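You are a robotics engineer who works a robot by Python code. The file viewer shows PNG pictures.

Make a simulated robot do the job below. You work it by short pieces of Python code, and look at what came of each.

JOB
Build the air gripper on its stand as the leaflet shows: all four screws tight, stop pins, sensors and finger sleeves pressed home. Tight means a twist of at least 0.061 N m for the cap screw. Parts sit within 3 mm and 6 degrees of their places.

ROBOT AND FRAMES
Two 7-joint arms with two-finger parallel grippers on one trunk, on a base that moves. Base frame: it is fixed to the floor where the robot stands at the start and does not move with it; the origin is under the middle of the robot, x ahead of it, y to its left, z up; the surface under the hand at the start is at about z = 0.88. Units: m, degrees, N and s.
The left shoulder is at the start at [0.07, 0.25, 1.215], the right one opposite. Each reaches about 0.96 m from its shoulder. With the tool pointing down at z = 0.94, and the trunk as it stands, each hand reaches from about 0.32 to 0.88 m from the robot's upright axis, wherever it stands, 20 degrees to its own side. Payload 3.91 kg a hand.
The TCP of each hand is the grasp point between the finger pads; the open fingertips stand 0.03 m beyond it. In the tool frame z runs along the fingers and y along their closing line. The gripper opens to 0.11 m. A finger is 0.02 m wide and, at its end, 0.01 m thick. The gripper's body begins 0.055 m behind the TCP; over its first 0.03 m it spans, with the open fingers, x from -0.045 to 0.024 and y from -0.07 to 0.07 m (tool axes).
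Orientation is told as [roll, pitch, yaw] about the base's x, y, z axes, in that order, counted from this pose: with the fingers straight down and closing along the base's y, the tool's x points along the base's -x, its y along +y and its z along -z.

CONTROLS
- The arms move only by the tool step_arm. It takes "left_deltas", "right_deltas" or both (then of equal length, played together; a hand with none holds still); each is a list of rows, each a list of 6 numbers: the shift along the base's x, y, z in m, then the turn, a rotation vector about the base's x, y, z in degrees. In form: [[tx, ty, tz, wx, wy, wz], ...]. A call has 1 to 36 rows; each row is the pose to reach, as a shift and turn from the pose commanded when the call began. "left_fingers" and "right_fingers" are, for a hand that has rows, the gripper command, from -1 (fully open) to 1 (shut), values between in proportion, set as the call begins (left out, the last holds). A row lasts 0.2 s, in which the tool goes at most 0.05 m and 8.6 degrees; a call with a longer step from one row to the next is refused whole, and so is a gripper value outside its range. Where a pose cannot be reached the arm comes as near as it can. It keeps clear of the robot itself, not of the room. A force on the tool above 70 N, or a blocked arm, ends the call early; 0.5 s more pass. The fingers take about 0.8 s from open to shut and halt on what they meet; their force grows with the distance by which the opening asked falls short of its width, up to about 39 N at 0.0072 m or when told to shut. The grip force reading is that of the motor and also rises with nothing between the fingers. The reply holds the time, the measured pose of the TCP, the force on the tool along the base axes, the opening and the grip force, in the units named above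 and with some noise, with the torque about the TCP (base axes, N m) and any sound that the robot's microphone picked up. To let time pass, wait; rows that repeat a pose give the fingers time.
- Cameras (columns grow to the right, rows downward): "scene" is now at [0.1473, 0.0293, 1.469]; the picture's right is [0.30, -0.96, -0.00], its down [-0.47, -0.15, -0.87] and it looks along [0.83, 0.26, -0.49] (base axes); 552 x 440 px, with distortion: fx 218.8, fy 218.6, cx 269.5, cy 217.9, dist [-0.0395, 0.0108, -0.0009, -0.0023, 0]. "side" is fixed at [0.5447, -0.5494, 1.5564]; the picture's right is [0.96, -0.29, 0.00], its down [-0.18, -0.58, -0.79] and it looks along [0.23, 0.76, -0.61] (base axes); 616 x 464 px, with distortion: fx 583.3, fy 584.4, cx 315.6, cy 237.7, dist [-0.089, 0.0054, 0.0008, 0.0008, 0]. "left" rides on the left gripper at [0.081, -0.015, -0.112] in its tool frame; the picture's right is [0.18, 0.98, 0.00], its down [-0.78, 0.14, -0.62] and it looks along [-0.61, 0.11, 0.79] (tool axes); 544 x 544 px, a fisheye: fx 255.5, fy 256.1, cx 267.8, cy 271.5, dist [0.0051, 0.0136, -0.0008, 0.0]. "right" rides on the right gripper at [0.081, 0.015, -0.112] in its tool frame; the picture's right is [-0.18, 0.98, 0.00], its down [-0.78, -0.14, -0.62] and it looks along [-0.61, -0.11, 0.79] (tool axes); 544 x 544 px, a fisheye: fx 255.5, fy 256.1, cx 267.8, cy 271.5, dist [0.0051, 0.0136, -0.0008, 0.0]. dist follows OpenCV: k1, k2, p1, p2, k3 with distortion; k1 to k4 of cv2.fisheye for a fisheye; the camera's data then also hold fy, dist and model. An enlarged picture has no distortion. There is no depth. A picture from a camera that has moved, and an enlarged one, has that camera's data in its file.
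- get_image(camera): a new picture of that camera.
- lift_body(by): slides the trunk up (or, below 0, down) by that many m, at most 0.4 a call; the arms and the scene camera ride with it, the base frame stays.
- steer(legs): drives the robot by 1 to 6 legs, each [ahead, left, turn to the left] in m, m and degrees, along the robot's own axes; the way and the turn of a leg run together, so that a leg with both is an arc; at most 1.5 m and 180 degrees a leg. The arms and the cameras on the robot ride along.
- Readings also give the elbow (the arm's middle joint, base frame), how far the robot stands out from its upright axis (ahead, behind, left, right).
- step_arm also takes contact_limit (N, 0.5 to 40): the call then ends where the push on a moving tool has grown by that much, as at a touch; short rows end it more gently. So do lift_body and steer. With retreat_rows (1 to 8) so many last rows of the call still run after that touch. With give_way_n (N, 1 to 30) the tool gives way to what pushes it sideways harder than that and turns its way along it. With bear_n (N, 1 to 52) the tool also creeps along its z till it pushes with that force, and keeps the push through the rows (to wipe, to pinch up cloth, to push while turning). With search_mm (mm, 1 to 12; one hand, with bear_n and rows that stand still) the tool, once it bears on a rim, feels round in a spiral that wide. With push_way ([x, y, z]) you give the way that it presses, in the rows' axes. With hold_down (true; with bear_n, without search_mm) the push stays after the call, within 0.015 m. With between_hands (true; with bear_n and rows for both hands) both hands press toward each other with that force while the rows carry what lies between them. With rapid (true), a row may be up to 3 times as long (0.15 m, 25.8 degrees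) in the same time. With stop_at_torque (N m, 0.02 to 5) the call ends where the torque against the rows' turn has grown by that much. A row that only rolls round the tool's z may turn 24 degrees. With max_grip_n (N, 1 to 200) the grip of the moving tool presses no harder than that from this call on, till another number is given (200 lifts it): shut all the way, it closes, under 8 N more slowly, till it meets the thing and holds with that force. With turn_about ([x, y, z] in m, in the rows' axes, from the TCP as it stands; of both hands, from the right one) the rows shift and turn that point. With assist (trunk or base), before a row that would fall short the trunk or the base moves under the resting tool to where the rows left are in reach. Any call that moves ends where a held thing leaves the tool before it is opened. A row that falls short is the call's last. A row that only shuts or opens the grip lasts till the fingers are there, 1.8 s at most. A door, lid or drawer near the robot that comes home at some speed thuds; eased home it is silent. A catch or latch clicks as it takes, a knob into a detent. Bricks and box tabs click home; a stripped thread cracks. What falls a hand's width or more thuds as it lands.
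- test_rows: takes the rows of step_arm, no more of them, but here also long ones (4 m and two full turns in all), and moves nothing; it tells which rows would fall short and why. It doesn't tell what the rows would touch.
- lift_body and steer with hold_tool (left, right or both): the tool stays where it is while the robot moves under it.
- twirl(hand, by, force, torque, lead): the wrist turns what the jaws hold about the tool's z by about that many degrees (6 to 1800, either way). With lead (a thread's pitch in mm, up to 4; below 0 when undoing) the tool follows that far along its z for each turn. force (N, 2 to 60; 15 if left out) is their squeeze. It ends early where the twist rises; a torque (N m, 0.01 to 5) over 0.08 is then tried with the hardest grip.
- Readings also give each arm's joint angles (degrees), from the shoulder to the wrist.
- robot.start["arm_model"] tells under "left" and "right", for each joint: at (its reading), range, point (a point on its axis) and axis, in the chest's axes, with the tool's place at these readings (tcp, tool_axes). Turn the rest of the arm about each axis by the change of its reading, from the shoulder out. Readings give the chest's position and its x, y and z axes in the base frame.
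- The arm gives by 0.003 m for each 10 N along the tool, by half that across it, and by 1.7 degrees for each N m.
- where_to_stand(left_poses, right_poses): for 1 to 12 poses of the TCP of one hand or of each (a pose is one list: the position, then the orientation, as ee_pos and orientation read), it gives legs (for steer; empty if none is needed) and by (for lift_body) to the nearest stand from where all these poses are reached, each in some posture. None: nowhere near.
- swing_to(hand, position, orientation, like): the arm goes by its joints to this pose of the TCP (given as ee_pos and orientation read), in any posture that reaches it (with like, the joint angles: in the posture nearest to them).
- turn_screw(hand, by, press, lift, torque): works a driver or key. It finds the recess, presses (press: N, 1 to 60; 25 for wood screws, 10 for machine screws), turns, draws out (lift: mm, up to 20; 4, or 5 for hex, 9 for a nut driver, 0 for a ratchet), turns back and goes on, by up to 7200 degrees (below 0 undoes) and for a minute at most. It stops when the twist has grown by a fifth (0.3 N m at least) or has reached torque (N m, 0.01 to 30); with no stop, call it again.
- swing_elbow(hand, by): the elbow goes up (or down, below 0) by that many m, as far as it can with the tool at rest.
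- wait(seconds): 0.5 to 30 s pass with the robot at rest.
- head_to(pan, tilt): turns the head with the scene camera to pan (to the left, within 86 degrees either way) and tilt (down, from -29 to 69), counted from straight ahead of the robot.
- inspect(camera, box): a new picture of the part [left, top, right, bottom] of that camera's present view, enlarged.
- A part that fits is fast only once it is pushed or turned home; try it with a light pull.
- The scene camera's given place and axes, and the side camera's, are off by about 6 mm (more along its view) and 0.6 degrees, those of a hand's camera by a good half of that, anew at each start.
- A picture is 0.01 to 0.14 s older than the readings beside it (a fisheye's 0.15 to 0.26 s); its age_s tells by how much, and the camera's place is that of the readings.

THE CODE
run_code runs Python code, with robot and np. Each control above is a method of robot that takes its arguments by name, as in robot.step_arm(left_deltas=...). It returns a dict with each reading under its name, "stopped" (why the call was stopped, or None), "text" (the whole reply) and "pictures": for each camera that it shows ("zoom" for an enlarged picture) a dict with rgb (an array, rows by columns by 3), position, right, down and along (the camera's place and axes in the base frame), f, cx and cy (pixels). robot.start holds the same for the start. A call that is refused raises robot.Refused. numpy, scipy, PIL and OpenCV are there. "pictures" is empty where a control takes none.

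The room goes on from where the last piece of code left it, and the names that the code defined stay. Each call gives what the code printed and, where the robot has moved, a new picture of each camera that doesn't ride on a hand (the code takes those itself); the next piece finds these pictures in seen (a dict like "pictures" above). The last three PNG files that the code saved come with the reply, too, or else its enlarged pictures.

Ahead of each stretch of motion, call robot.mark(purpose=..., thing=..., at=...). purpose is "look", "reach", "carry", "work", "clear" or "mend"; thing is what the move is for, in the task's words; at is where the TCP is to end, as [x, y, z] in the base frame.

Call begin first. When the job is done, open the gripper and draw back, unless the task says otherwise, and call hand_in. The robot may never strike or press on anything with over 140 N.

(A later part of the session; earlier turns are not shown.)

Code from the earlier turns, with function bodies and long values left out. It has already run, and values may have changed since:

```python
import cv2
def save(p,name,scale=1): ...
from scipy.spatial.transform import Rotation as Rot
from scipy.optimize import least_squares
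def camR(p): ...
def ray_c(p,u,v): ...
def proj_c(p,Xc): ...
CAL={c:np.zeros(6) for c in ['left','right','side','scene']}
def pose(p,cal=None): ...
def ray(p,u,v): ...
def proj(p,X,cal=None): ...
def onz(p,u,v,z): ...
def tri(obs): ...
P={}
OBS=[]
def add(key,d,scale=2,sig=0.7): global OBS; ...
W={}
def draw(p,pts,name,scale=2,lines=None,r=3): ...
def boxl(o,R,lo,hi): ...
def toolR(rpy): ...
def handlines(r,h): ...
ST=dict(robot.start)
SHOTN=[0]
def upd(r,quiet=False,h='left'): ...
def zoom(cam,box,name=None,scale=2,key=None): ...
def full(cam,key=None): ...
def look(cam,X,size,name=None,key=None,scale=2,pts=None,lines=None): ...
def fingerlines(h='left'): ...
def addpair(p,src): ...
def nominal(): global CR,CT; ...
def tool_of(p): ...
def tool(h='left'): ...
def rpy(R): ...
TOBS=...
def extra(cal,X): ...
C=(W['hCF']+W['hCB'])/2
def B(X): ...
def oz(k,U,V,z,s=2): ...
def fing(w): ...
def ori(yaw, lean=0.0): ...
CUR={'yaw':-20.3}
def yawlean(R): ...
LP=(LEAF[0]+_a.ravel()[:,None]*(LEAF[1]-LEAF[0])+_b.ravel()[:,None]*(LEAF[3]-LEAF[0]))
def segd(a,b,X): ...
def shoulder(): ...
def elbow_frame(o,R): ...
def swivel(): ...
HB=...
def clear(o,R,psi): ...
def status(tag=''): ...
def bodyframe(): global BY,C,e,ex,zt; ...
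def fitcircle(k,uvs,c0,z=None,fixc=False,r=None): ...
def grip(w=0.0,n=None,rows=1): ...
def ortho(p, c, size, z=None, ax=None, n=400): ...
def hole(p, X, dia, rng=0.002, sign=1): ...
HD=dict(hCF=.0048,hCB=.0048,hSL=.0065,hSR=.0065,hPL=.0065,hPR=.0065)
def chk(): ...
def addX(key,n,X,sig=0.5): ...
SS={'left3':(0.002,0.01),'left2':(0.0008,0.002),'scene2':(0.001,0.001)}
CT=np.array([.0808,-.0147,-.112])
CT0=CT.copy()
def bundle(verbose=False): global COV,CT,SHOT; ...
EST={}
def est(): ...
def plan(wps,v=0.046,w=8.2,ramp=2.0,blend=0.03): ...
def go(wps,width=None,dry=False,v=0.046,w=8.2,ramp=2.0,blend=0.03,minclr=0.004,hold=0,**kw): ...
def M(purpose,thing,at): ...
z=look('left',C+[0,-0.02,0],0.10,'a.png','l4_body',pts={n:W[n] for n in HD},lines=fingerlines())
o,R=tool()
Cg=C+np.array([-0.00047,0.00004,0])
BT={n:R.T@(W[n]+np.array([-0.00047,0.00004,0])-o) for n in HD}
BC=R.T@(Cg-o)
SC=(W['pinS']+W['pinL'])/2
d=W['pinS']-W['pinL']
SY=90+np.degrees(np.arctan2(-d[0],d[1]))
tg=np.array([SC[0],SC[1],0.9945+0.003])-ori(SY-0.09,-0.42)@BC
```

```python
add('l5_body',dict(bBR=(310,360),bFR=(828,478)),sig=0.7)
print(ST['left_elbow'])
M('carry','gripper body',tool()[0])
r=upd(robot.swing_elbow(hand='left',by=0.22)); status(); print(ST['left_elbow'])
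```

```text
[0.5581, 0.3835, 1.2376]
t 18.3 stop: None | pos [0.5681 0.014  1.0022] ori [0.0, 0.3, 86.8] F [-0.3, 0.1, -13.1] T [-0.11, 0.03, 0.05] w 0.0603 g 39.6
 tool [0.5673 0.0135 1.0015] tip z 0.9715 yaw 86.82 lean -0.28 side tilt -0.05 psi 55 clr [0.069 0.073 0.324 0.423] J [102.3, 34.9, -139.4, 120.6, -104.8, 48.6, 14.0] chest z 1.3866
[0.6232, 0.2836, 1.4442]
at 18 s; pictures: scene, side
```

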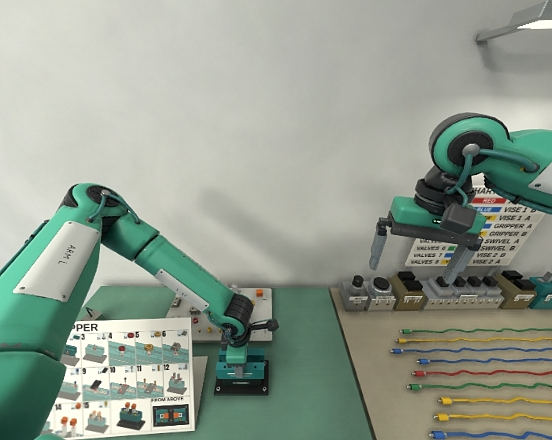

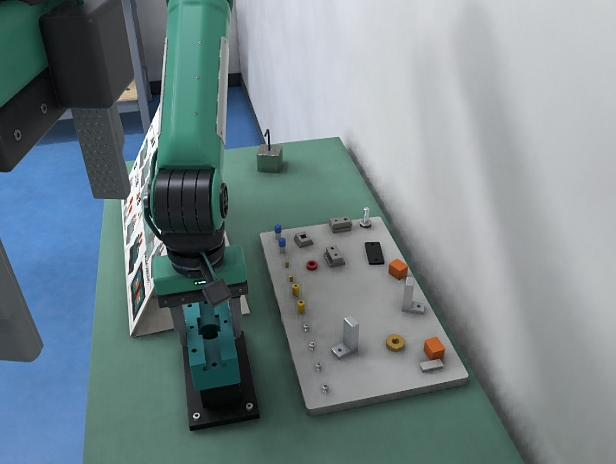

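```python
add('l5_body',dict(hPR5=(614,623),hSR5=(822,900)),sig=0.7); add('s5_body',dict(hPR5=(637,593),hSR5=(478,484)),sig=0.7)
upd(robot.wait(seconds=0.6)); status()
o,R=tool()
z=look('left',[SC[0],SC[1]-0.035,0.96],0.12,'a.png','l6_body',pts={n:W[n] for n in ('bFR','bBR')})
for n in ('bFR','bBR'):
    X,d,sc=hole(z,W[n],0.004); print(n,((X-W[n])*1e3).round(2),round(d*1e3,2),round(sc,1)); addX('l6_body',n,X,0.4)
for n in ('hCF','hCB','hPR','hSR'):
    X0=o+R@BT[n]; X,d,sc=hole(z,X0,HD[n]); print(n,((X-X0)*1e3).round(2),round(d*1e3,2),round(sc,1))
bundle(True)
SC=(W['pinS']+W['pinL'])/2; d=W['pinS']-W['pinL']; SY=90+np.degrees(np.arctan2(-d[0],d[1])); print(SC,SY)
b=[W[n] for n in ('bFL','bFR','bBL','bBR')]; print(np.array(b),np.mean(b,0)); d=b[0]+b[2]-b[1]-b[3]; print(90+np.degrees(np.arctan2(-d[0],d[1]))); d=b[2]+b[3]-b[0]-b[1]; print(90+np.degrees(np.arctan2(d[1],d[0])))
print(tool()[0]+tool()[1]@BC)
```

```text
t 18.9 stop: None | pos [0.5675 0.0154 1.0036] ori [-0.1, 0.2, 86.8] F [0.6, 0.6, -8.5] T [-0.01, -0.04, 0.0] w 0.0603 g 39.0
 tool [0.5687 0.0149 1.0026] tip z 0.9726 yaw 86.78 lean -0.24 side tilt -0.11 psi 52 clr [0.071 0.071 0.323 0.424] J [103.9, 33.2, -141.8, 120.5, -104.4, 46.3, 14.8] chest z 1.3878
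bFR [0.4  1.84 0.  ] 3.86 15.7
bBR [-0.36  1.93  0.  ] 3.86 12.6
hCF [ 1.   -2.29  0.  ] 4.8 9.8
hCB [-0.35 -2.31  0.  ] 4.8 10.3
hPR [ 0.21 -0.48  0.  ] 6.28 8.7
hSR [ 0.93 -1.    0.  ] 6.19 12.2
rms 0.81 worst [('sd_far', 'red', 3.1), ('sc1_stand', 'tFR', 2.5), ('r0_stand', 'tBL', 2.4), ('sd_stand', 'tBL', 2.3)] CT [ 0.0808 -0.0149 -0.112 ]
left [-0.48  0.97  0.86] [-0.12  0.   -0.12]  sd [0.36 0.4  0.38] [0.08 0.06 0.06]
right [ 3.19 -3.32  1.88] [-0.07  0.15  0.21]  sd [0.86 1.05 0.82] [0.11 0.09 0.08]
side [ 3.13 -0.86  0.46] [ 0.12 -0.04 -0.05]  sd [1.45 1.37 0.95] [0.08 0.09 0.08]
scene [ 0.41  0.37 -5.04] [ 0.15  0.79 -0.28]  sd [1.39 1.49 0.98] [0.1  0.09 0.1 ]
left0 [0.03 0.   0.11] [-0.001  0.012 -0.002]
left10 [ 0.05 -1.04 -0.68] [0.054 0.003 0.003]
left2 [-0.16  0.36 -0.66] [-0.025 -0.017  0.039]
left3 [-0.92 -0.39 -0.39] [-0.098 -0.115 -0.017]
left6 [0.05 0.01 0.11] [-0.009 -0.003  0.002]
left8 [-0.04  1.06  0.21] [-0.035 -0.005 -0.005]
right0 [ 0.02 -0.02  0.01] [-0.001  0.002  0.003]
scene0 [ 0.02 -0.01 -0.04] [ 0.007  0.006 -0.005]
scene2 [-0.39  0.28  0.81] [-0.025 -0.014  0.013]
[0.5702 0.0145 0.937 ] 86.5400409857536
[[ 0.5382  0.0846  0.8957]
 [ 0.5305 -0.0511  0.895 ]
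 [ 0.6101  0.0802  0.8956]
 [ 0.602  -0.0553  0.8955]] [0.5702 0.0146 0.8954]
86.6623662744042
86.57779182688199
[0.5685 0.0149 0.9972]
at 19 s; pictures: scene, side, a.png
```

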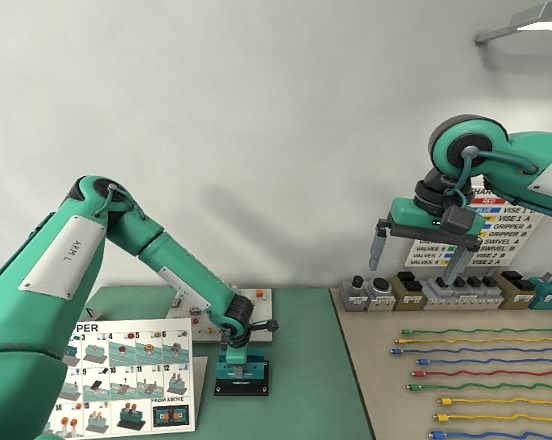

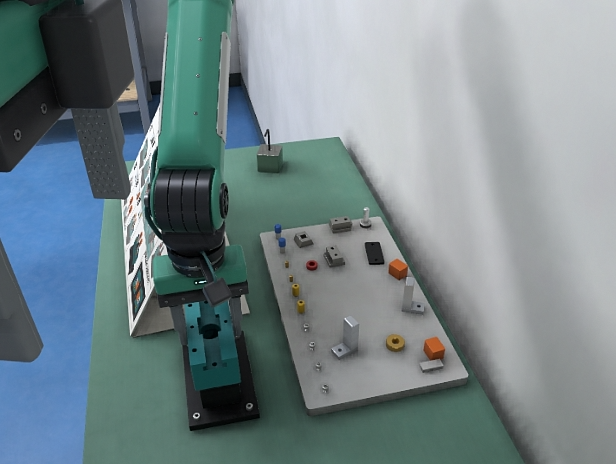

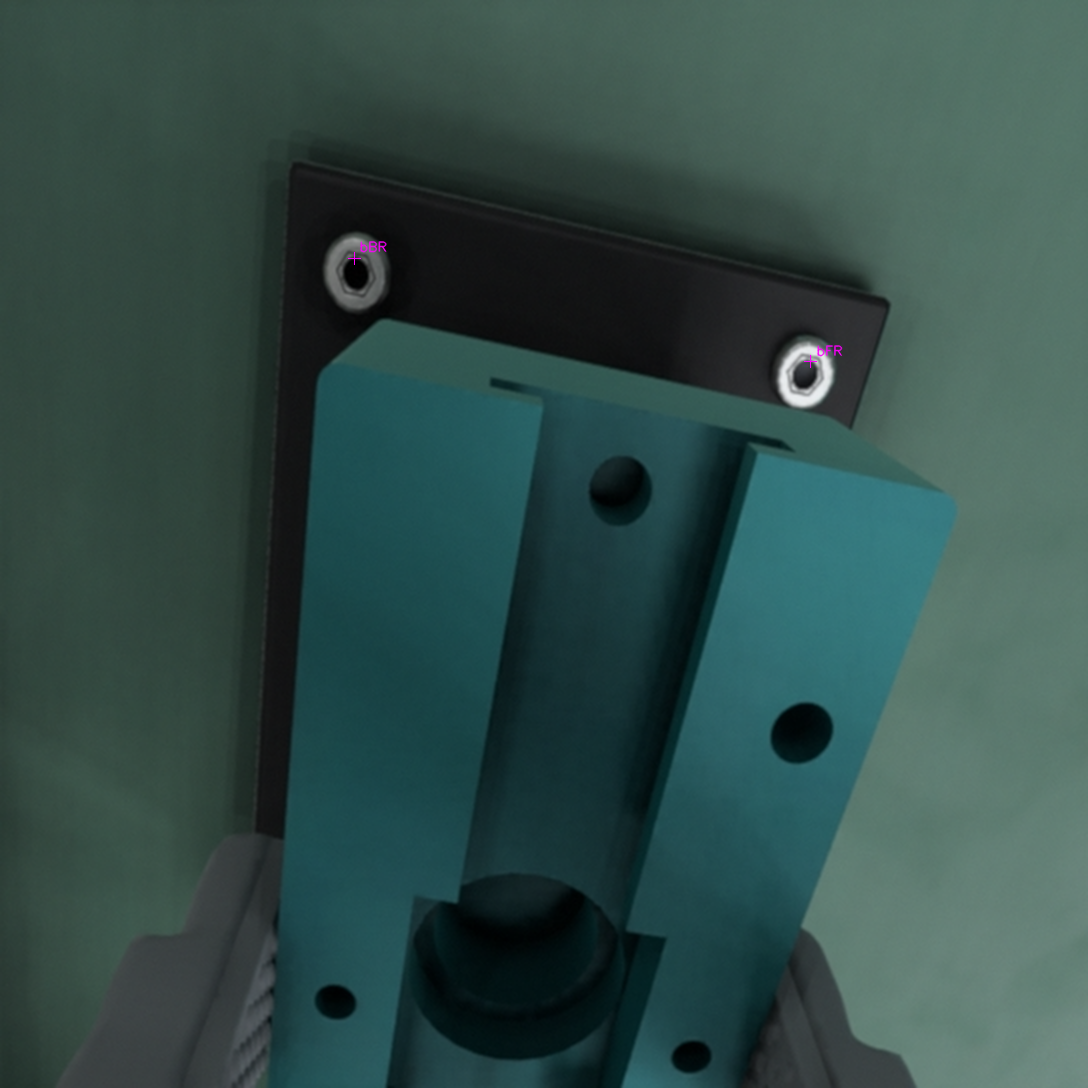

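```python
upd(robot.wait(seconds=0.8)); status()
o,R=tool()
z=look('left',[SC[0],SC[1]-0.025,0.96],0.13,'a.png','l7_body',pts={n:W[n] for n in ('bFR','bBR')},lines=fingerlines())
for n in ('bFR','bBR'):
    X,d,sc=hole(z,W[n],0.004); print(n,((X-W[n])*1e3).round(2),round(d*1e3,2),round(sc,1))
HO={}
for n in ('hCF','hCB','hPR','hSR'):
    X0=o+R@BT[n]-[0,0,0.0035]; X,d,sc=hole(z,X0,HD[n]); HO[n]=X; print(n,((X-X0)*1e3).round(2),round(d*1e3,2),round(sc,1))
draw(P['l4_body'],None,'b.png',1,None)
zz=look('left',o+R@[0.024,0,-0.06],0.10,'c.png','l7_rail')
```

```text
t 19.7 stop: None | pos [0.5674 0.0151 1.0036] ori [-0.1, 0.2, 86.8] F [0.2, 0.3, -8.5] T [0.02, -0.01, 0.0] w 0.0603 g 39.3
 tool [0.5685 0.0146 1.0027] tip z 0.9727 yaw 86.78 lean -0.22 side tilt -0.11 psi 52 clr [0.071 0.072 0.323 0.424] J [103.9, 33.2, -141.8, 120.5, -104.4, 46.3, 14.8] chest z 1.3878
bFR [-0.42  0.4   0.  ] 3.87 15.5
bBR [-0.62  0.47  0.  ] 3.85 12.5
hCF [0.05 0.1  0.  ] 4.94 9.6
hCB [-0.02 -0.03  0.  ] 4.95 10.0
hPR [-0.2   0.11  0.  ] 6.43 8.6
hSR [-0.11  0.18  0.  ] 6.38 12.0
at 20 s; pictures: scene, side, a.png, b.png, c.png
```

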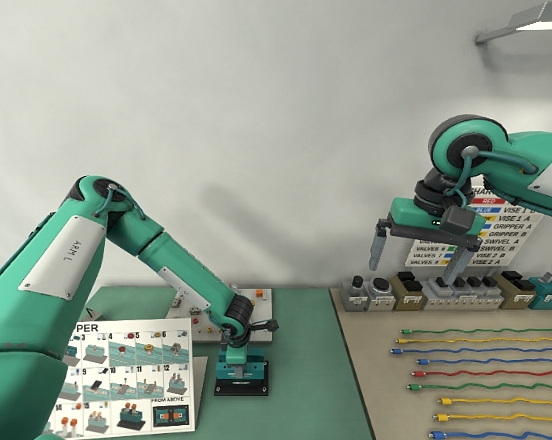

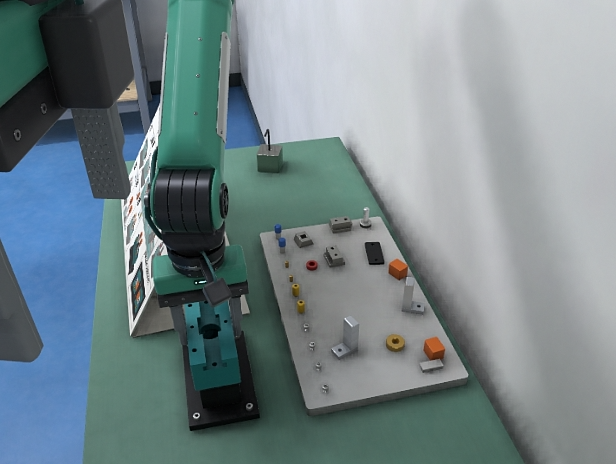

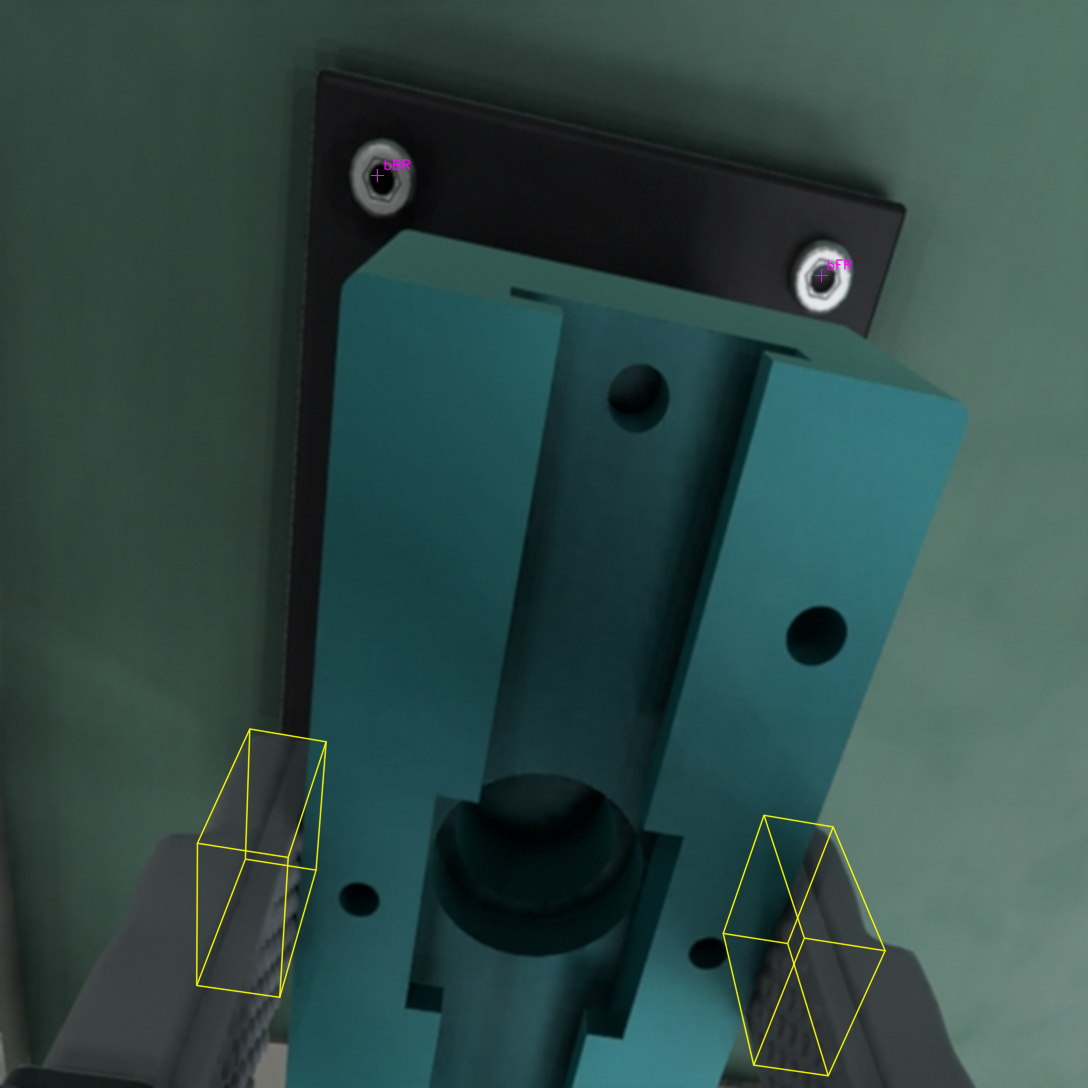

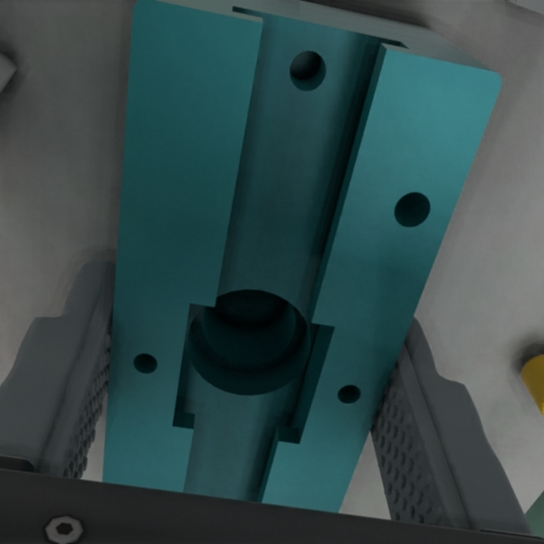

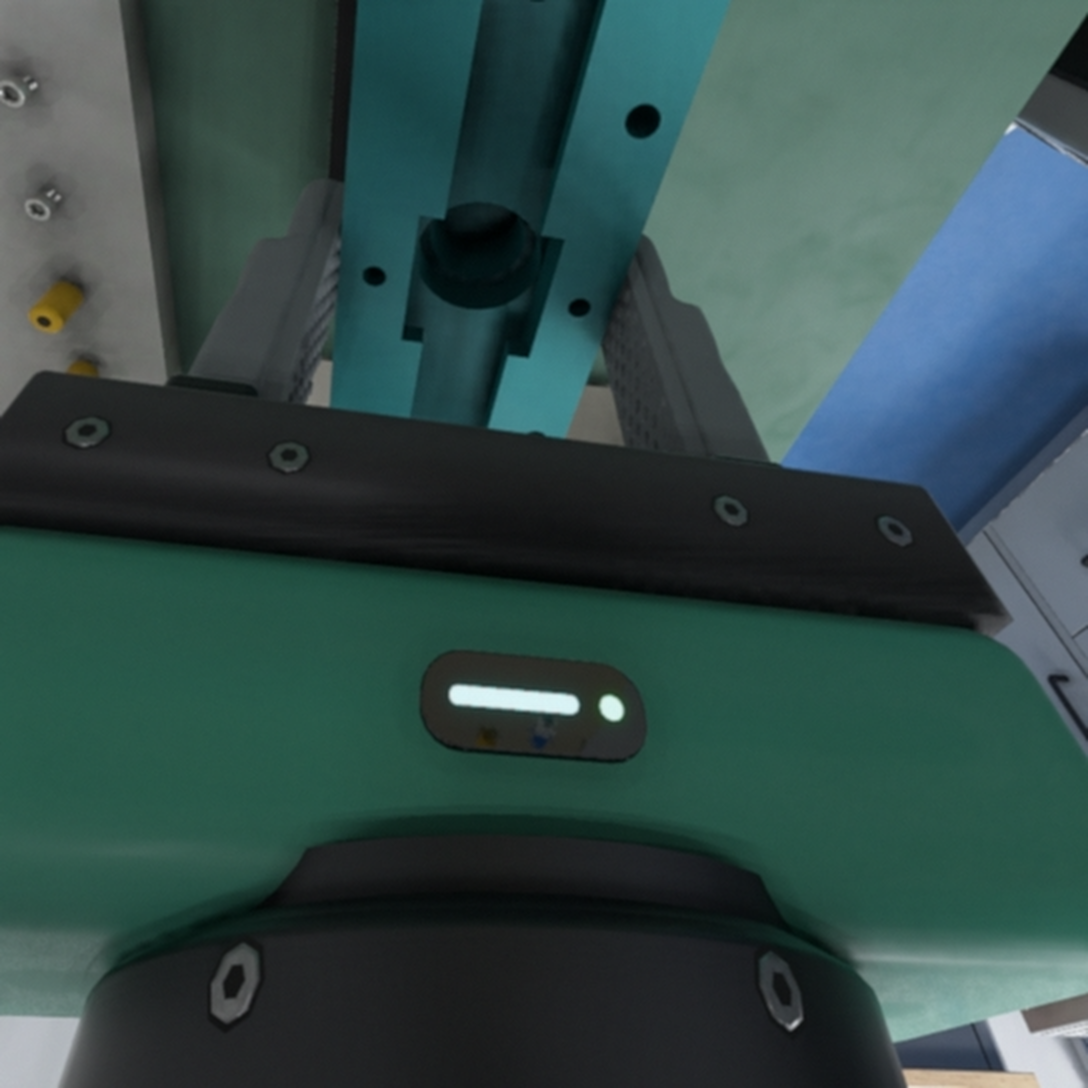

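```python
for n in ('bFR','bBR'): addX('l7_body',n,hole(P['l7_body'],W[n],0.004)[0],0.4)
add('l7_rail',dict(s3=(11,94),s4=(38,208),sen1=(44,321)),sig=0.7)
SS.update(left8=(0.002,0.005),left10=(0.002,0.005))
bundle(True)
b=[W[n] for n in ('bFL','bFR','bBL','bBR')]
SC=(W['pinS']+W['pinL'])/2; print(SC,np.mean(b,0)); SC[:2]=(SC[:2]+np.mean(b,0)[:2])/2; SY=86.58
o,R=tool(); z=P['l7_body']
print([((hole(z,W[n],0.004)[0]-W[n])*1e3).round(2) for n in ('bFR','bBR')])
HO={n:hole(z,o+R@BT[n]-[0,0,0.0035],HD[n])[0] for n in ('hCF','hCB','hPR','hSR')}
def fit2d(loc,obs):
    A=np.array([loc[n][:2] for n in obs]); Bq=np.array([obs[n][:2] for n in obs]); a=A-A.mean(0); b=Bq-Bq.mean(0)
    th=np.arctan2((a[:,0]*b[:,1]-a[:,1]*b[:,0]).sum(),(a*b).sum()); Rm=np.array([[np.cos(th),-np.sin(th)],[np.sin(th),np.cos(th)]])
    t=Bq.mean(0)-Rm@A.mean(0); return t,np.degrees(th),((A@Rm.T+t-Bq)*1e3).round(2),np.sqrt((b*b).sum()/(a*a).sum())
BL=dict(hCF=np.array([-.0224,0,0]),hCB=np.array([.0224,0,0]),hSL=np.array([-.0224,.0419,0]),hSR=np.array([-.0224,-.0419,0]),hPL=np.array([0,.0583,-.014]),hPR=np.array([0,-.0583,-.014]))
t,th,res_,sc=fit2d(BL,HO); print(t,th+90,res_,sc); print('shift',(SC[:2]-t)*1e3,SY-90-th)
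```

```text
rms 0.83 worst [('sd_far', 'red', 3.1), ('sc1_stand', 'tFR', 2.4), ('r0_stand', 'tBL', 2.4), ('l7_rail', 's4', 2.3)] CT [ 0.0806 -0.0149 -0.112 ]
left [-0.21  0.76  0.64] [-0.13 -0.06 -0.1 ]  sd [0.36 0.41 0.38] [0.08 0.06 0.06]
right [ 3.28 -3.97  1.36] [-0.09  0.09  0.23]  sd [0.81 1.08 0.84] [0.11 0.09 0.08]
side [ 1.86 -1.25 -0.32] [ 0.07  0.03 -0.05]  sd [1.48 1.38 1.01] [0.08 0.09 0.08]
scene [-0.23  0.8  -5.66] [ 0.16  0.84 -0.28]  sd [1.36 1.49 1.01] [0.1  0.09 0.09]
left0 [ 0.11 -0.06  0.18] [0.006 0.033 0.006]
left10 [ 0.26 -0.51 -1.13] [0.081 0.    0.046]
left11 [-0.13  0.06 -0.63] [ 0.002 -0.022 -0.009]
left2 [-0.28  0.29 -0.74] [-0.029 -0.017  0.043]
left3 [-0.73 -0.29 -0.23] [-0.041 -0.127 -0.02 ]
left6 [ 0.15 -0.06  0.21] [-0.005  0.     0.004]
left8 [ 0.41  1.62 -0.08] [-0.029 -0.018 -0.087]
right0 [ 0.02 -0.02  0.  ] [-0.001  0.001  0.003]
scene0 [ 0.01 -0.01 -0.03] [ 0.006  0.005 -0.004]
scene2 [-0.21  0.23  0.57] [-0.021 -0.008  0.011]
[0.5697 0.0144 0.9366] [0.5698 0.0145 0.8951]
[array([-0.06,  0.28,  0.  ]), array([-0.33,  0.35,  0.  ])]
[0.5684 0.0144] 86.63659527201882 [[ 0.02  0.04]
 [-0.01  0.03]
 [-0.02 -0.04]
 [ 0.01 -0.03]] 0.9992448613253425
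shift [1.395  0.0498] -0.056595272018818754
at 20 s; pictures: none, as the robot has not moved
```

```python
def rel(steps,**kw):
    rows=[list(map(float,list(s)+[0]*(6-len(s)))) for s in steps]
    r=upd(robot.step_arm(left_deltas=rows,**kw)); status(); return r
M('carry','gripper body',[0.5697,0.0145,0.988])
dx,dy=0.0012,0.0003
r=rel([[dx*.7,dy*.7,-0.002],[dx,dy,-0.004],[dx,dy,-0.006]]+[[dx,dy,-0.006-0.002*i] for i in range(1,8)],contact_limit=7)
```

```text
t 21.5 stop: stopped in row 7 (left hand): the force on the tool changed by as much as was asked; the commanded pose now lies on the row's line, as far along as the tool got | pos [0.5705 0.0147 0.9952] ori [-0.2, 0.2, 86.8] F [0.3, -0.5, -9.1] T [0.0, -0.03, 0.01] w 0.0603 g 39.3
   > left joints allow a turn about the tool's z of: [180.0, -170.0]
   > stopped in row 7 (left hand): the force on the tool changed by as much as was asked; the commanded pose now lies on the row's line, as far along as the tool got
 tool [0.5707 0.0137 0.9941] tip z 0.9641 yaw 86.73 lean -0.24 side tilt -0.24 psi 60 clr [0.058 0.072 0.321 0.429] J [97.6, 37.8, -134.6, 119.5, -106.8, 52.5, 12.2] chest z 1.387
at 22 s; pictures: scene, side
```

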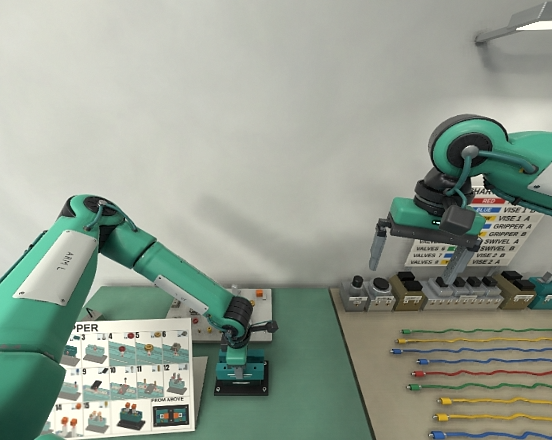

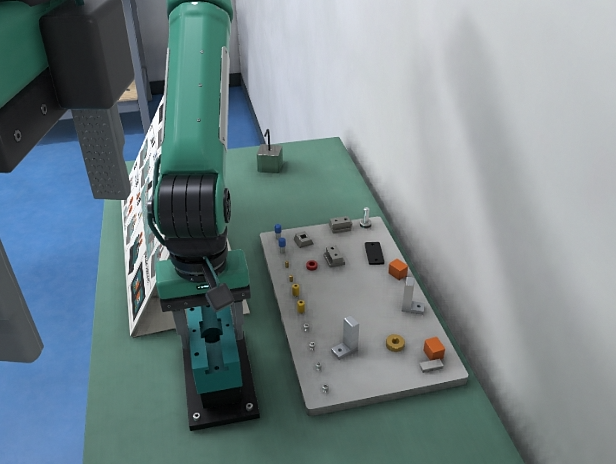

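```python
def bodypose(z,z0,names=('hCF','hCB','hPR','hSR'),c=None,yaw=None,rng=0.002):
    c=SC if c is None else c; yaw=SY if yaw is None else yaw
    Rz=Rot.from_euler('z',yaw-90,degrees=True)
    for it in range(3):
        HO={n:hole(z,np.r_[c[:2],z0]+Rz.apply(BL[n]),HD[n],rng=rng if it==0 else 0.0005)[0] for n in names}
        t,th,res_,sc=fit2d(BL,HO); o_,_=pose(z); zn=o_[2]-(o_[2]-z0)/sc; t=o_[:2]+(t-o_[:2])/sc; z0=zn; c=t; Rz=Rot.from_euler('z',th,degrees=True)
    return np.r_[t,z0],th+90,np.abs(res_).max()
upd(robot.wait(seconds=0.8)); status(); print(ST['left_mean force'])
z=look('left',[SC[0],SC[1]-0.025,0.96],0.13,'a.png','l8_body',pts={n:W[n] for n in ('bFR','bBR')})
print([((hole(z,W[n],0.004)[0]-W[n])*1e3).round(2) for n in ('bFR','bBR')])
print(bodypose(z,0.985),SC,SY)
```

```text
t 22.3 stop: None | pos [0.5705 0.0147 0.9952] ori [-0.1, 0.2, 86.7] F [-0.5, -0.3, -7.5] T [-0.02, 0.02, -0.01] w 0.0603 g 39.0
 tool [0.5708 0.0138 0.9941] tip z 0.9641 yaw 86.70 lean -0.26 side tilt -0.20 psi 60 clr [0.058 0.072 0.321 0.429] J [97.7, 37.8, -134.6, 119.6, -106.8, 52.5, 12.2] chest z 1.387
[-0.29, 0.54, -8.49]
[array([ 0.67, -0.97,  0.  ]), array([ 0.29, -0.97,  0.  ])]
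(array([0.5708, 0.0138, 0.9851]), np.float64(86.61642070809454), np.float64(0.07)) [0.5698 0.0145 0.9366] 86.58
at 22 s; pictures: scene, side, a.png
```

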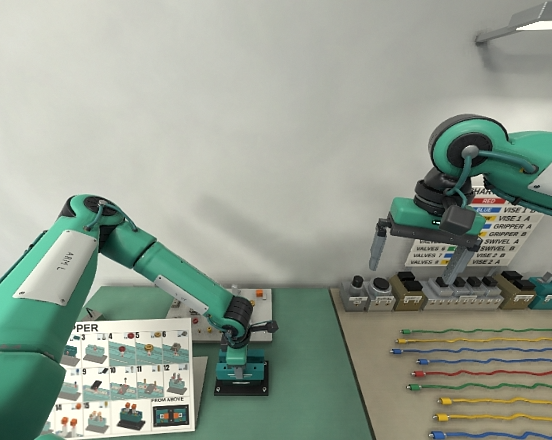

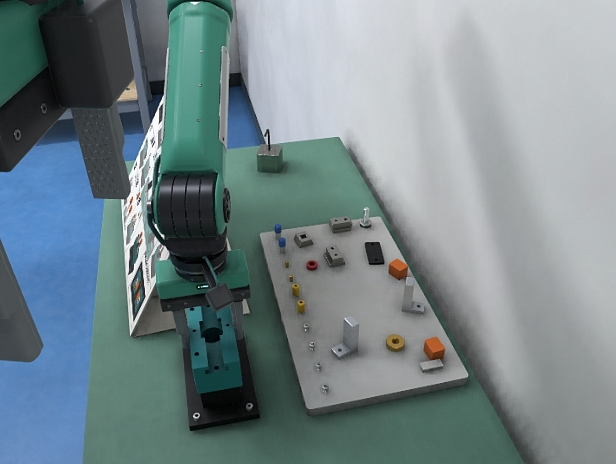

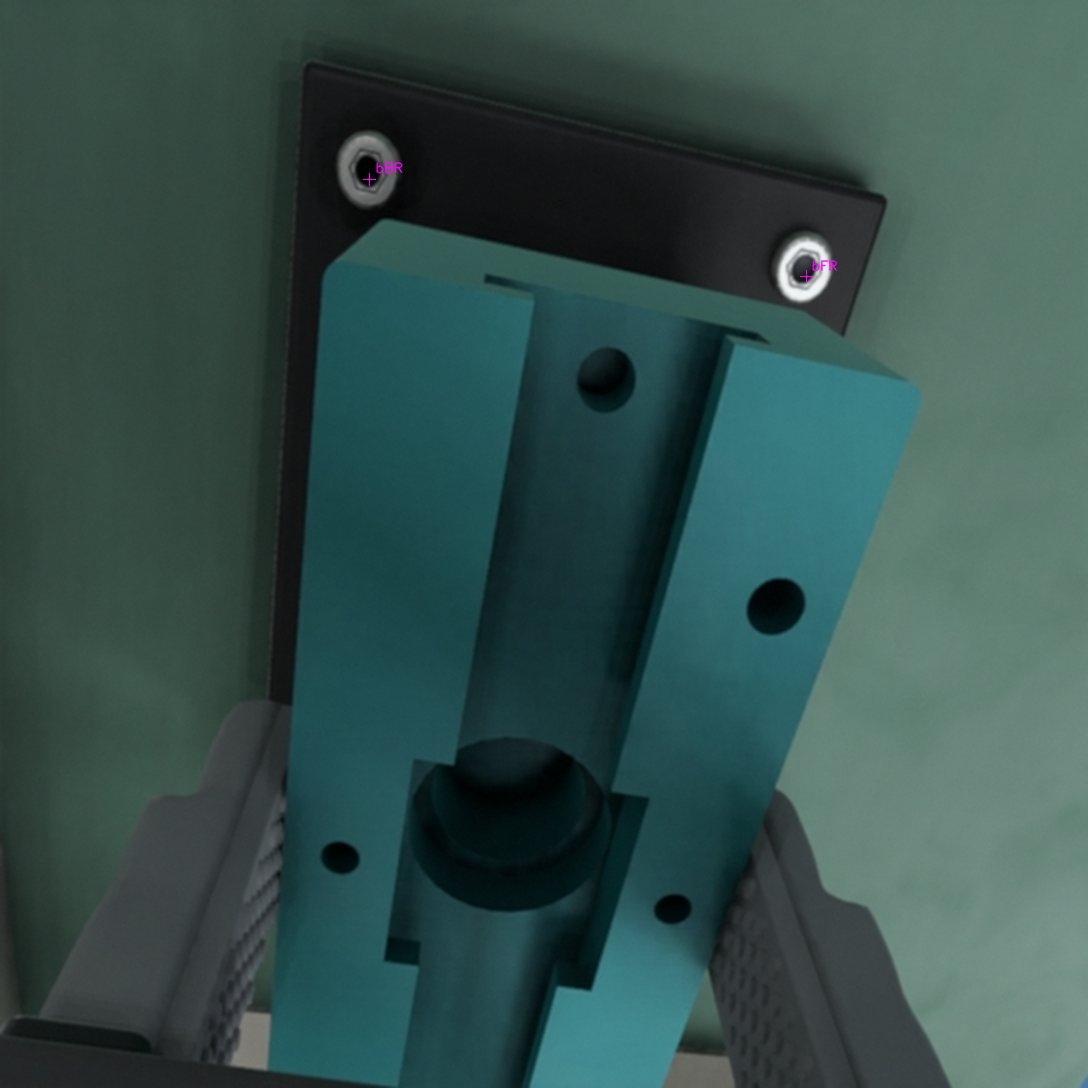

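```python
dx,dy=-0.0005,-0.0003
r=rel([[dx,dy,-0.0005]]+[[dx,dy,-0.0005-0.0015*i] for i in range(1,9)],contact_limit=9)
```

```text
t 24.3 stop: stopped in row 7 (left hand): the force on the tool changed by as much as was asked; the commanded pose now lies on the row's line, as far along as the tool got | pos [0.5694 0.0143 0.9897] ori [0.0, 0.2, 86.7] F [-1.2, -1.4, -6.9] T [-0.05, 0.13, -0.05] w 0.0603 g 38.7
   > left joints allow a turn about the tool's z of: [180.0, -170.0]
   > stopped in row 7 (left hand): the force on the tool changed by as much as was asked; the commanded pose now lies on the row's line, as far along as the tool got
 tool [0.5699 0.014  0.9881] tip z 0.9581 yaw 86.67 lean -0.31 side tilt -0.02 psi 68 clr [0.045 0.072 0.321 0.43 ] J [90.2, 42.0, -125.7, 119.0, -109.3, 59.1, 9.4] chest z 1.3852
at 24 s; pictures: scene, side
```

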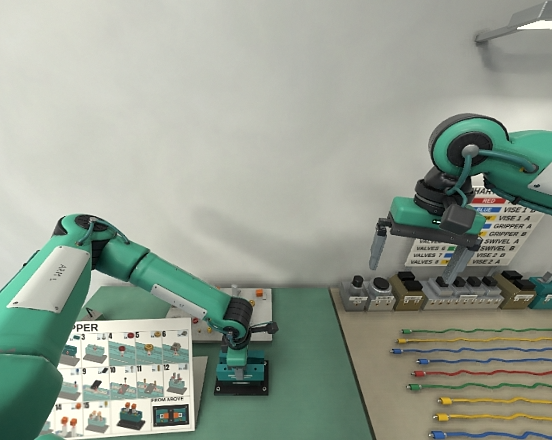

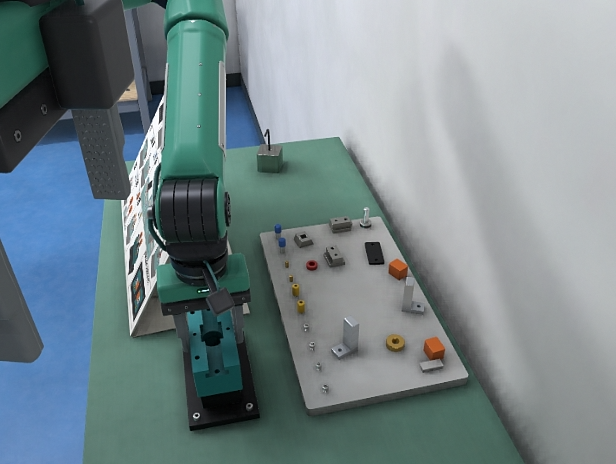

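```python
z=look('left',[SC[0],SC[1]-0.025,0.96],0.13,None,'l9_body')
print([((hole(z,W[n],0.004)[0]-W[n])*1e3).round(2) for n in ('bFR','bBR')])
print(bodypose(z,0.980),SC,SY)
look('scene',[SC[0]-0.02,SC[1],0.94],0.17,'a.png','sc9')
look('right',[SC[0],SC[1],0.94],0.18,'b.png','r9')
```

```text
[array([-0.13, -0.22,  0.  ]), array([-0.41, -0.27,  0.  ])]
(array([0.5698, 0.014 , 0.9791]), np.float64(86.52887877612928), np.float64(0.05)) [0.5698 0.0145 0.9366] 86.58
at 24 s; pictures: a.png, b.png
```

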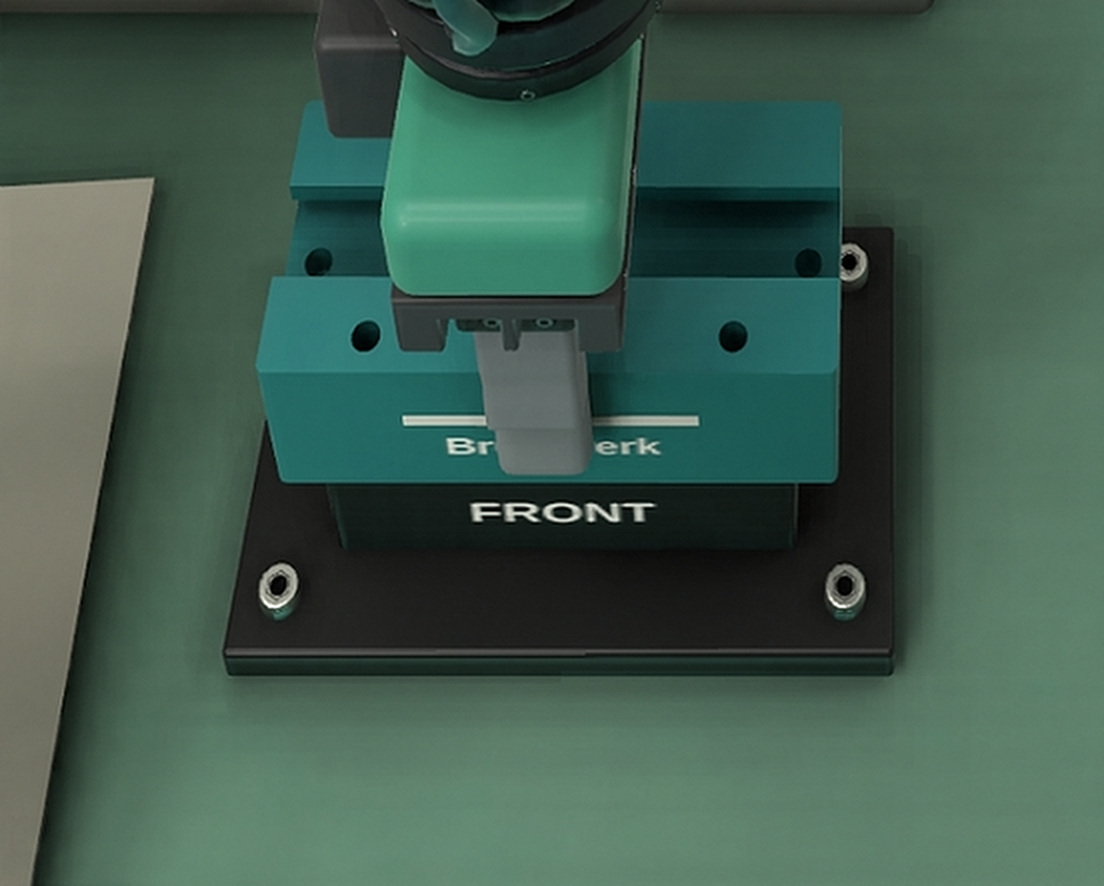

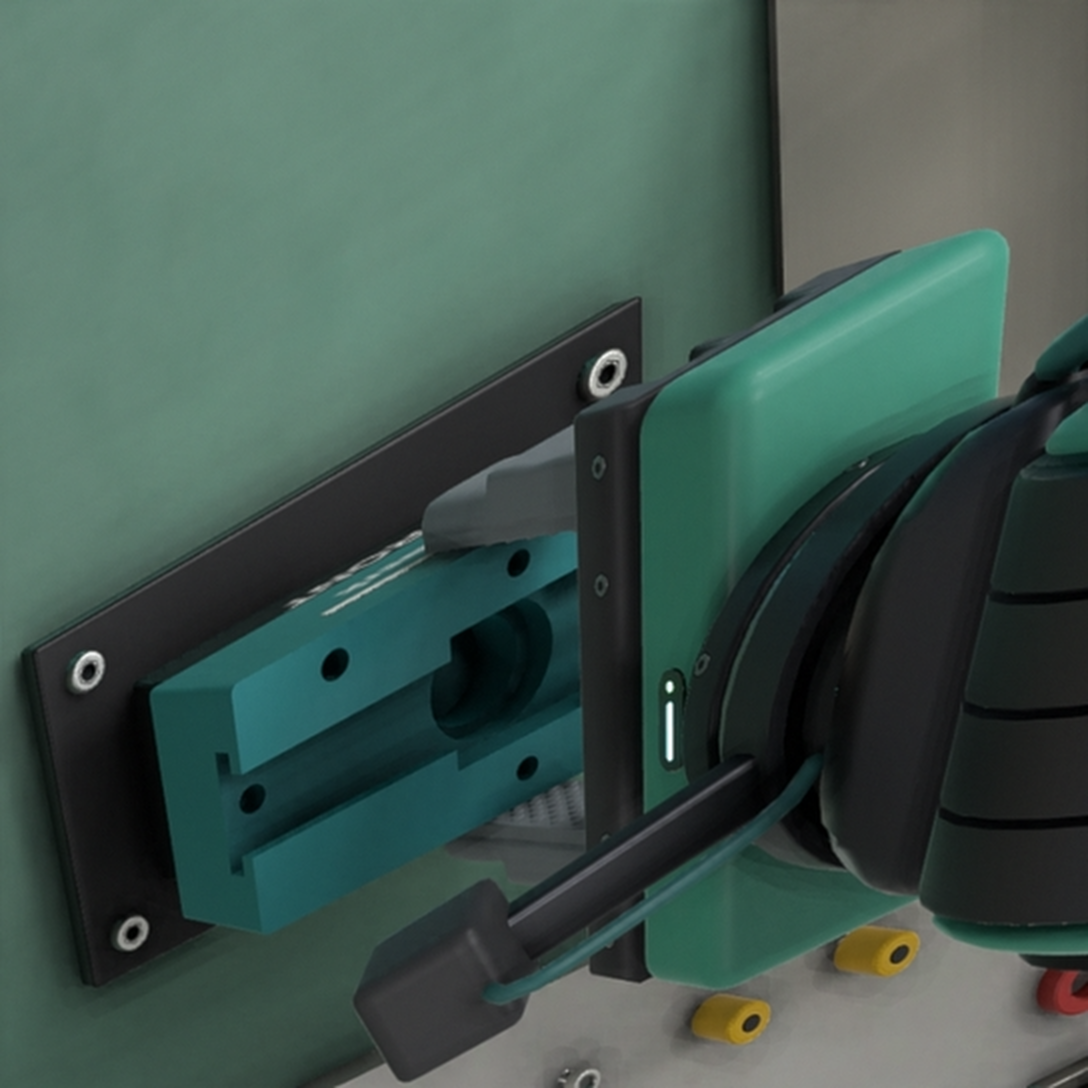

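```python
AM=robot.start['arm_model']['left']; AP=np.array(AM['point']); AA=np.array(AM['axis']); AA/=np.linalg.norm(AA,axis=1)[:,None]; AQ=np.array(AM['at']); AR=np.array(AM['range'])
def fk(q):
    R=np.eye(3); t=np.zeros(3); pts=[]; axs=[]
    for i in range(7):
        p=R@AP[i]+t; a=R@AA[i]; pts.append(p); axs.append(a)
        Ri=cv2.Rodrigues(a*np.radians(q[i]-AQ[i]))[0]; R=Ri@R; t=Ri@(t-p)+p
    tcp=R@np.array(AM['tcp'])+t; Rt=R@np.array(AM['tool_axes']).T
    J=np.array([np.r_[np.cross(a,tcp-p),a] for p,a in zip(pts,axs)]).T
    return tcp,Rt,np.array(pts),J
def nullv(q):
    J=fk(q)[3]; return np.linalg.svd(J)[2][-1]
def track(q,qb,n=60):
    q=np.array(q,float); a,Ra=fk(q)[:2]; b,Rb=fk(qb)[:2]; rv=Rot.from_matrix(Rb@Ra.T).as_rotvec()
    for s in np.r_[np.linspace(0,1,n),1,1]:
        p,R,_,J=fk(q); e_=np.r_[a+s*(b-a)-p,Rot.from_matrix(Rot.from_rotvec(s*rv).as_matrix()@Ra@R.T).as_rotvec()]
        q+=np.degrees(np.linalg.pinv(J)@e_)
    return q
seq=[[88.2,50.8,-65.1,90.5,-91.1,113.4,-140.8],[64.6,48.3,-79.1,82.2,-105.6,79.7,-32.6],[60.8,46.2,-80.0,77.9,-107.5,74.4,-34.1],[57.7,49.1,-84.1,120.7,-118.0,84.5,-1.1]]
for a,b in zip(seq,seq[1:]): print(track(a,b).round(1),b,'elbow',fk(track(a,b))[2][3].round(3),fk(b)[2][3].round(3))
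for q in seq+[[103.9,33.2,-141.8,120.5,-104.4,46.3,14.8],[90.2,42.0,-125.7,119.0,-109.3,59.1,9.4]]:
    n=nullv(q); n*=np.sign(n[2]); print(n.round(2),'toward start',(n@(AQ-q)).round(1),'toward mid',(n@(AR.mean(1)-q)).round(1))
```

```text
[  59.1   47.3  -70.4   82.2 -109.8   83.6  -33.9] [64.6, 48.3, -79.1, 82.2, -105.6, 79.7, -32.6] elbow [ 0.314  0.53  -0.139] [ 0.321  0.535 -0.115]
[  60.9   46.2  -80.2   77.9 -107.4   74.3  -34.1] [60.8, 46.2, -80.0, 77.9, -107.5, 74.4, -34.1] elbow [ 0.322  0.524 -0.136] [ 0.321  0.524 -0.137]
[  57.6   49.1  -84.   120.7 -118.    84.6   -1.1] [57.7, 49.1, -84.1, 120.7, -118.0, 84.5, -1.1] elbow [ 0.301  0.539 -0.145] [ 0.301  0.539 -0.144]
[-0.47 -0.14  0.72 -0.   -0.33  0.36 -0.01] toward start -0.3 toward mid -9.0
[-0.47 -0.06  0.74 -0.   -0.35  0.33 -0.09] toward start 14.9 toward mid -2.8
[-0.45 -0.05  0.74 -0.   -0.37  0.32 -0.11] toward start 16.1 toward mid -5.0
[-0.58 -0.04  0.68 -0.   -0.18  0.36 -0.19] toward start 27.4 toward mid 8.4
[-0.39  0.41  0.56  0.   -0.14  0.55 -0.2 ] toward start 121.4 toward mid 74.2
[-0.5   0.27  0.64  0.   -0.15  0.46 -0.19] toward start 92.4 toward mid 62.6
at 24 s; pictures: none, as the robot has not moved
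```

```python
def chest(dz=0): return np.array(ST['chest position'])+[0,0,dz],np.array(ST['chest axes']).T
def follow(q,poses,dz=0,sub=2):
    c,Rc=chest(dz); q=np.array(q,float); out=[]
    o0,R0_=tool(); p0,Rf0=fk(np.array(ST['left_joint angles']))[:2]; off=p0-Rc.T@(o0-chest()[0])
    for o,R in poses:
        b=Rc.T@(o-c)+off; Rb=Rc.T@R
        for _ in range(sub):
            p,Rr,pts,J=fk(q); e_=np.r_[b-p,cv2.Rodrigues(Rb@Rr.T)[0].ravel()]
            q=q+np.degrees(J.T@np.linalg.solve(J@J.T+1e-5*np.eye(6),e_))
        p,Rr,pts,J=fk(q); out.append((q.copy(),(pts-off)@Rc.T+c,np.linalg.norm(b-p)))
    return out
def clear2(o,R,pts):
    X=(LP-o)@R; hd=min(np.linalg.norm(np.maximum(np.maximum(np.array(lo)-X,X-np.array(hi)),0),axis=1).min() for lo,hi in HB)
    cs=np.array([[x,y,z] for lo,hi in HB for x in (lo[0],hi[0]) for y in (lo[1],hi[1]) for z in (lo[2],hi[2])])@R.T+o
    return np.array([min(segd(pts[3],pts[5],LP)-0.05,segd(pts[1],pts[3],LP)-0.06),hd,(0.970+0.058*(cs[:,1]-0.3)-cs[:,0]).min(),np.linalg.norm(pts[5]-pts[1])])
T=dict(piston=([0.899,0.289,0.955],90),red=([0.766,0.201,0.929],90),brass=([0.835,-0.01,0.93],90),wedge=([0.772,0.275,0.93],100),jawA=([0.81,0.21,0.94],270),jawB=([0.85,0.296,0.94],0),stop2=([0.73,0.298,0.944],87),cover=([0.884,0.203,0.927],77),screw=([0.716,0.058,0.931],87),dowel=([0.725,0.215,0.93],87),dowel1=([0.723,0.177,0.93],87),sen2=([0.72,0.139,0.937],87),sleeve=([0.888,-0.04,0.935],0),key=([0.777,0.574,0.98],80),jawL=([0.575,0.09,1.01],87))
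o,R=tool()
for dz in (0,0.05):
  print('dz',dz)
  for n,(p,y) in T.items():
    rows,poses,q=plan([([o[0],o[1],1.08],87),([p[0],min(p[1],0.03),1.08],(87+y)/2),([p[0],p[1],1.05],y),(p,y)])
    f=follow(ST['left_joint angles'],poses,dz); print(n,clear2(*poses[-1],f[-1][1]).round(3),f[-1][0].round(0),round(f[-1][2],4))
```

```text
dz 0
piston [0.105 0.253 0.007 0.706] [  80.   50. -117.   53.  -73.   59.  -70.] 0.0
red [0.064 0.126 0.135 0.588] [  86.   56. -126.   87.  -90.   51.  -38.] 0.0
brass [0.097 0.221 0.054 0.681] [  81.   28. -118.   62.  -82.   58.  -36.] 0.0
wedge [0.06  0.126 0.131 0.598] [  86.   62. -127.   84.  -87.   50.  -38.] 0.0
jawA [0.089 0.17  0.091 0.623] [  86.   53. -125.   78.  -84.   52.  134.] 0.0
jawB [0.089 0.151 0.073 0.667] [  81.   57. -119.   66.  -79.   55. -153.] 0.0
stop2 [0.041 0.088 0.178 0.559] [  91.   69. -131.   93.  -92.   50.  -48.] 0.0
cover [0.095 0.236 0.015 0.696] [  79.   45. -117.   57.  -76.   57.  -72.] 0.0
screw [0.047 0.085 0.178 0.559] [  86.   43. -125.   93.  -96.   52.  -19.] 0.0
dowel [0.04  0.083 0.178 0.551] [  88.   60. -129.   95.  -96.   49.  -36.] 0.0
dowel1 [0.042 0.081 0.178 0.549] [  87.   56. -128.   95.  -96.   50.  -31.] 0.0
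sen2 [0.046 0.08  0.178 0.546] [  87.   53. -127.   96.  -97.   51.  -27.] 0.0
sleeve [0.087 0.252 0.016 0.735] [  77.   19. -112.   41.  -79.   63. -138.] 0.0
key [0.068 0.128 0.144 0.691] [  89.   78. -129.   59.  -67.   56. -106.] 0.0
jawL [0.025 0.    0.321 0.395] [  95.   55. -129.  125. -109.   60.    1.] 0.0
dz 0.05
piston [0.116 0.253 0.007 0.725] [  74.   47. -115.   46.  -71.   56.  -74.] 0.0
red [0.072 0.126 0.135 0.612] [  80.   52. -126.   81.  -90.   46.  -39.] 0.0
brass [0.102 0.221 0.054 0.702] [  75.   25. -118.   55.  -81.   55.  -39.] 0.0
wedge [0.07  0.126 0.131 0.622] [  80.   58. -127.   79.  -86.   45.  -39.] 0.0
jawA [0.095 0.17  0.091 0.645] [  79.   51. -122.   73.  -84.   49.  132.] 0.0
jawB [0.101 0.151 0.073 0.688] [  75.   53. -119.   60.  -76.   51. -156.] 0.0
stop2 [0.05  0.088 0.178 0.583] [  84.   65. -131.   88.  -91.   44.  -48.] 0.0
cover [0.104 0.236 0.015 0.717] [  73.   41. -116.   49.  -74.   54.  -76.] 0.0
screw [0.05  0.085 0.178 0.584] [  81.   40. -126.   88.  -97.   48.  -20.] 0.0
dowel [0.047 0.083 0.178 0.577] [  82.   56. -130.   89.  -95.   44.  -36.] 0.0
dowel1 [0.048 0.081 0.178 0.575] [  82.   53. -129.   90.  -97.   45.  -31.] 0.0
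sen2 [0.051 0.08  0.178 0.571] [  82.   49. -128.   90.  -97.   46.  -27.] 0.0
sleeve [0.092 0.252 0.016 0.754] [  71.   14. -111.   30.  -77.   61. -143.] 0.0
key [0.08  0.128 0.144 0.708] [  78.   73. -127.   53.  -59.   51. -110.] 0.0
jawL [0.026 0.    0.321 0.42 ] [  89.   52. -131.  120. -114.   55.    3.] 0.0
at 24 s; pictures: none, as the robot has not moved
```

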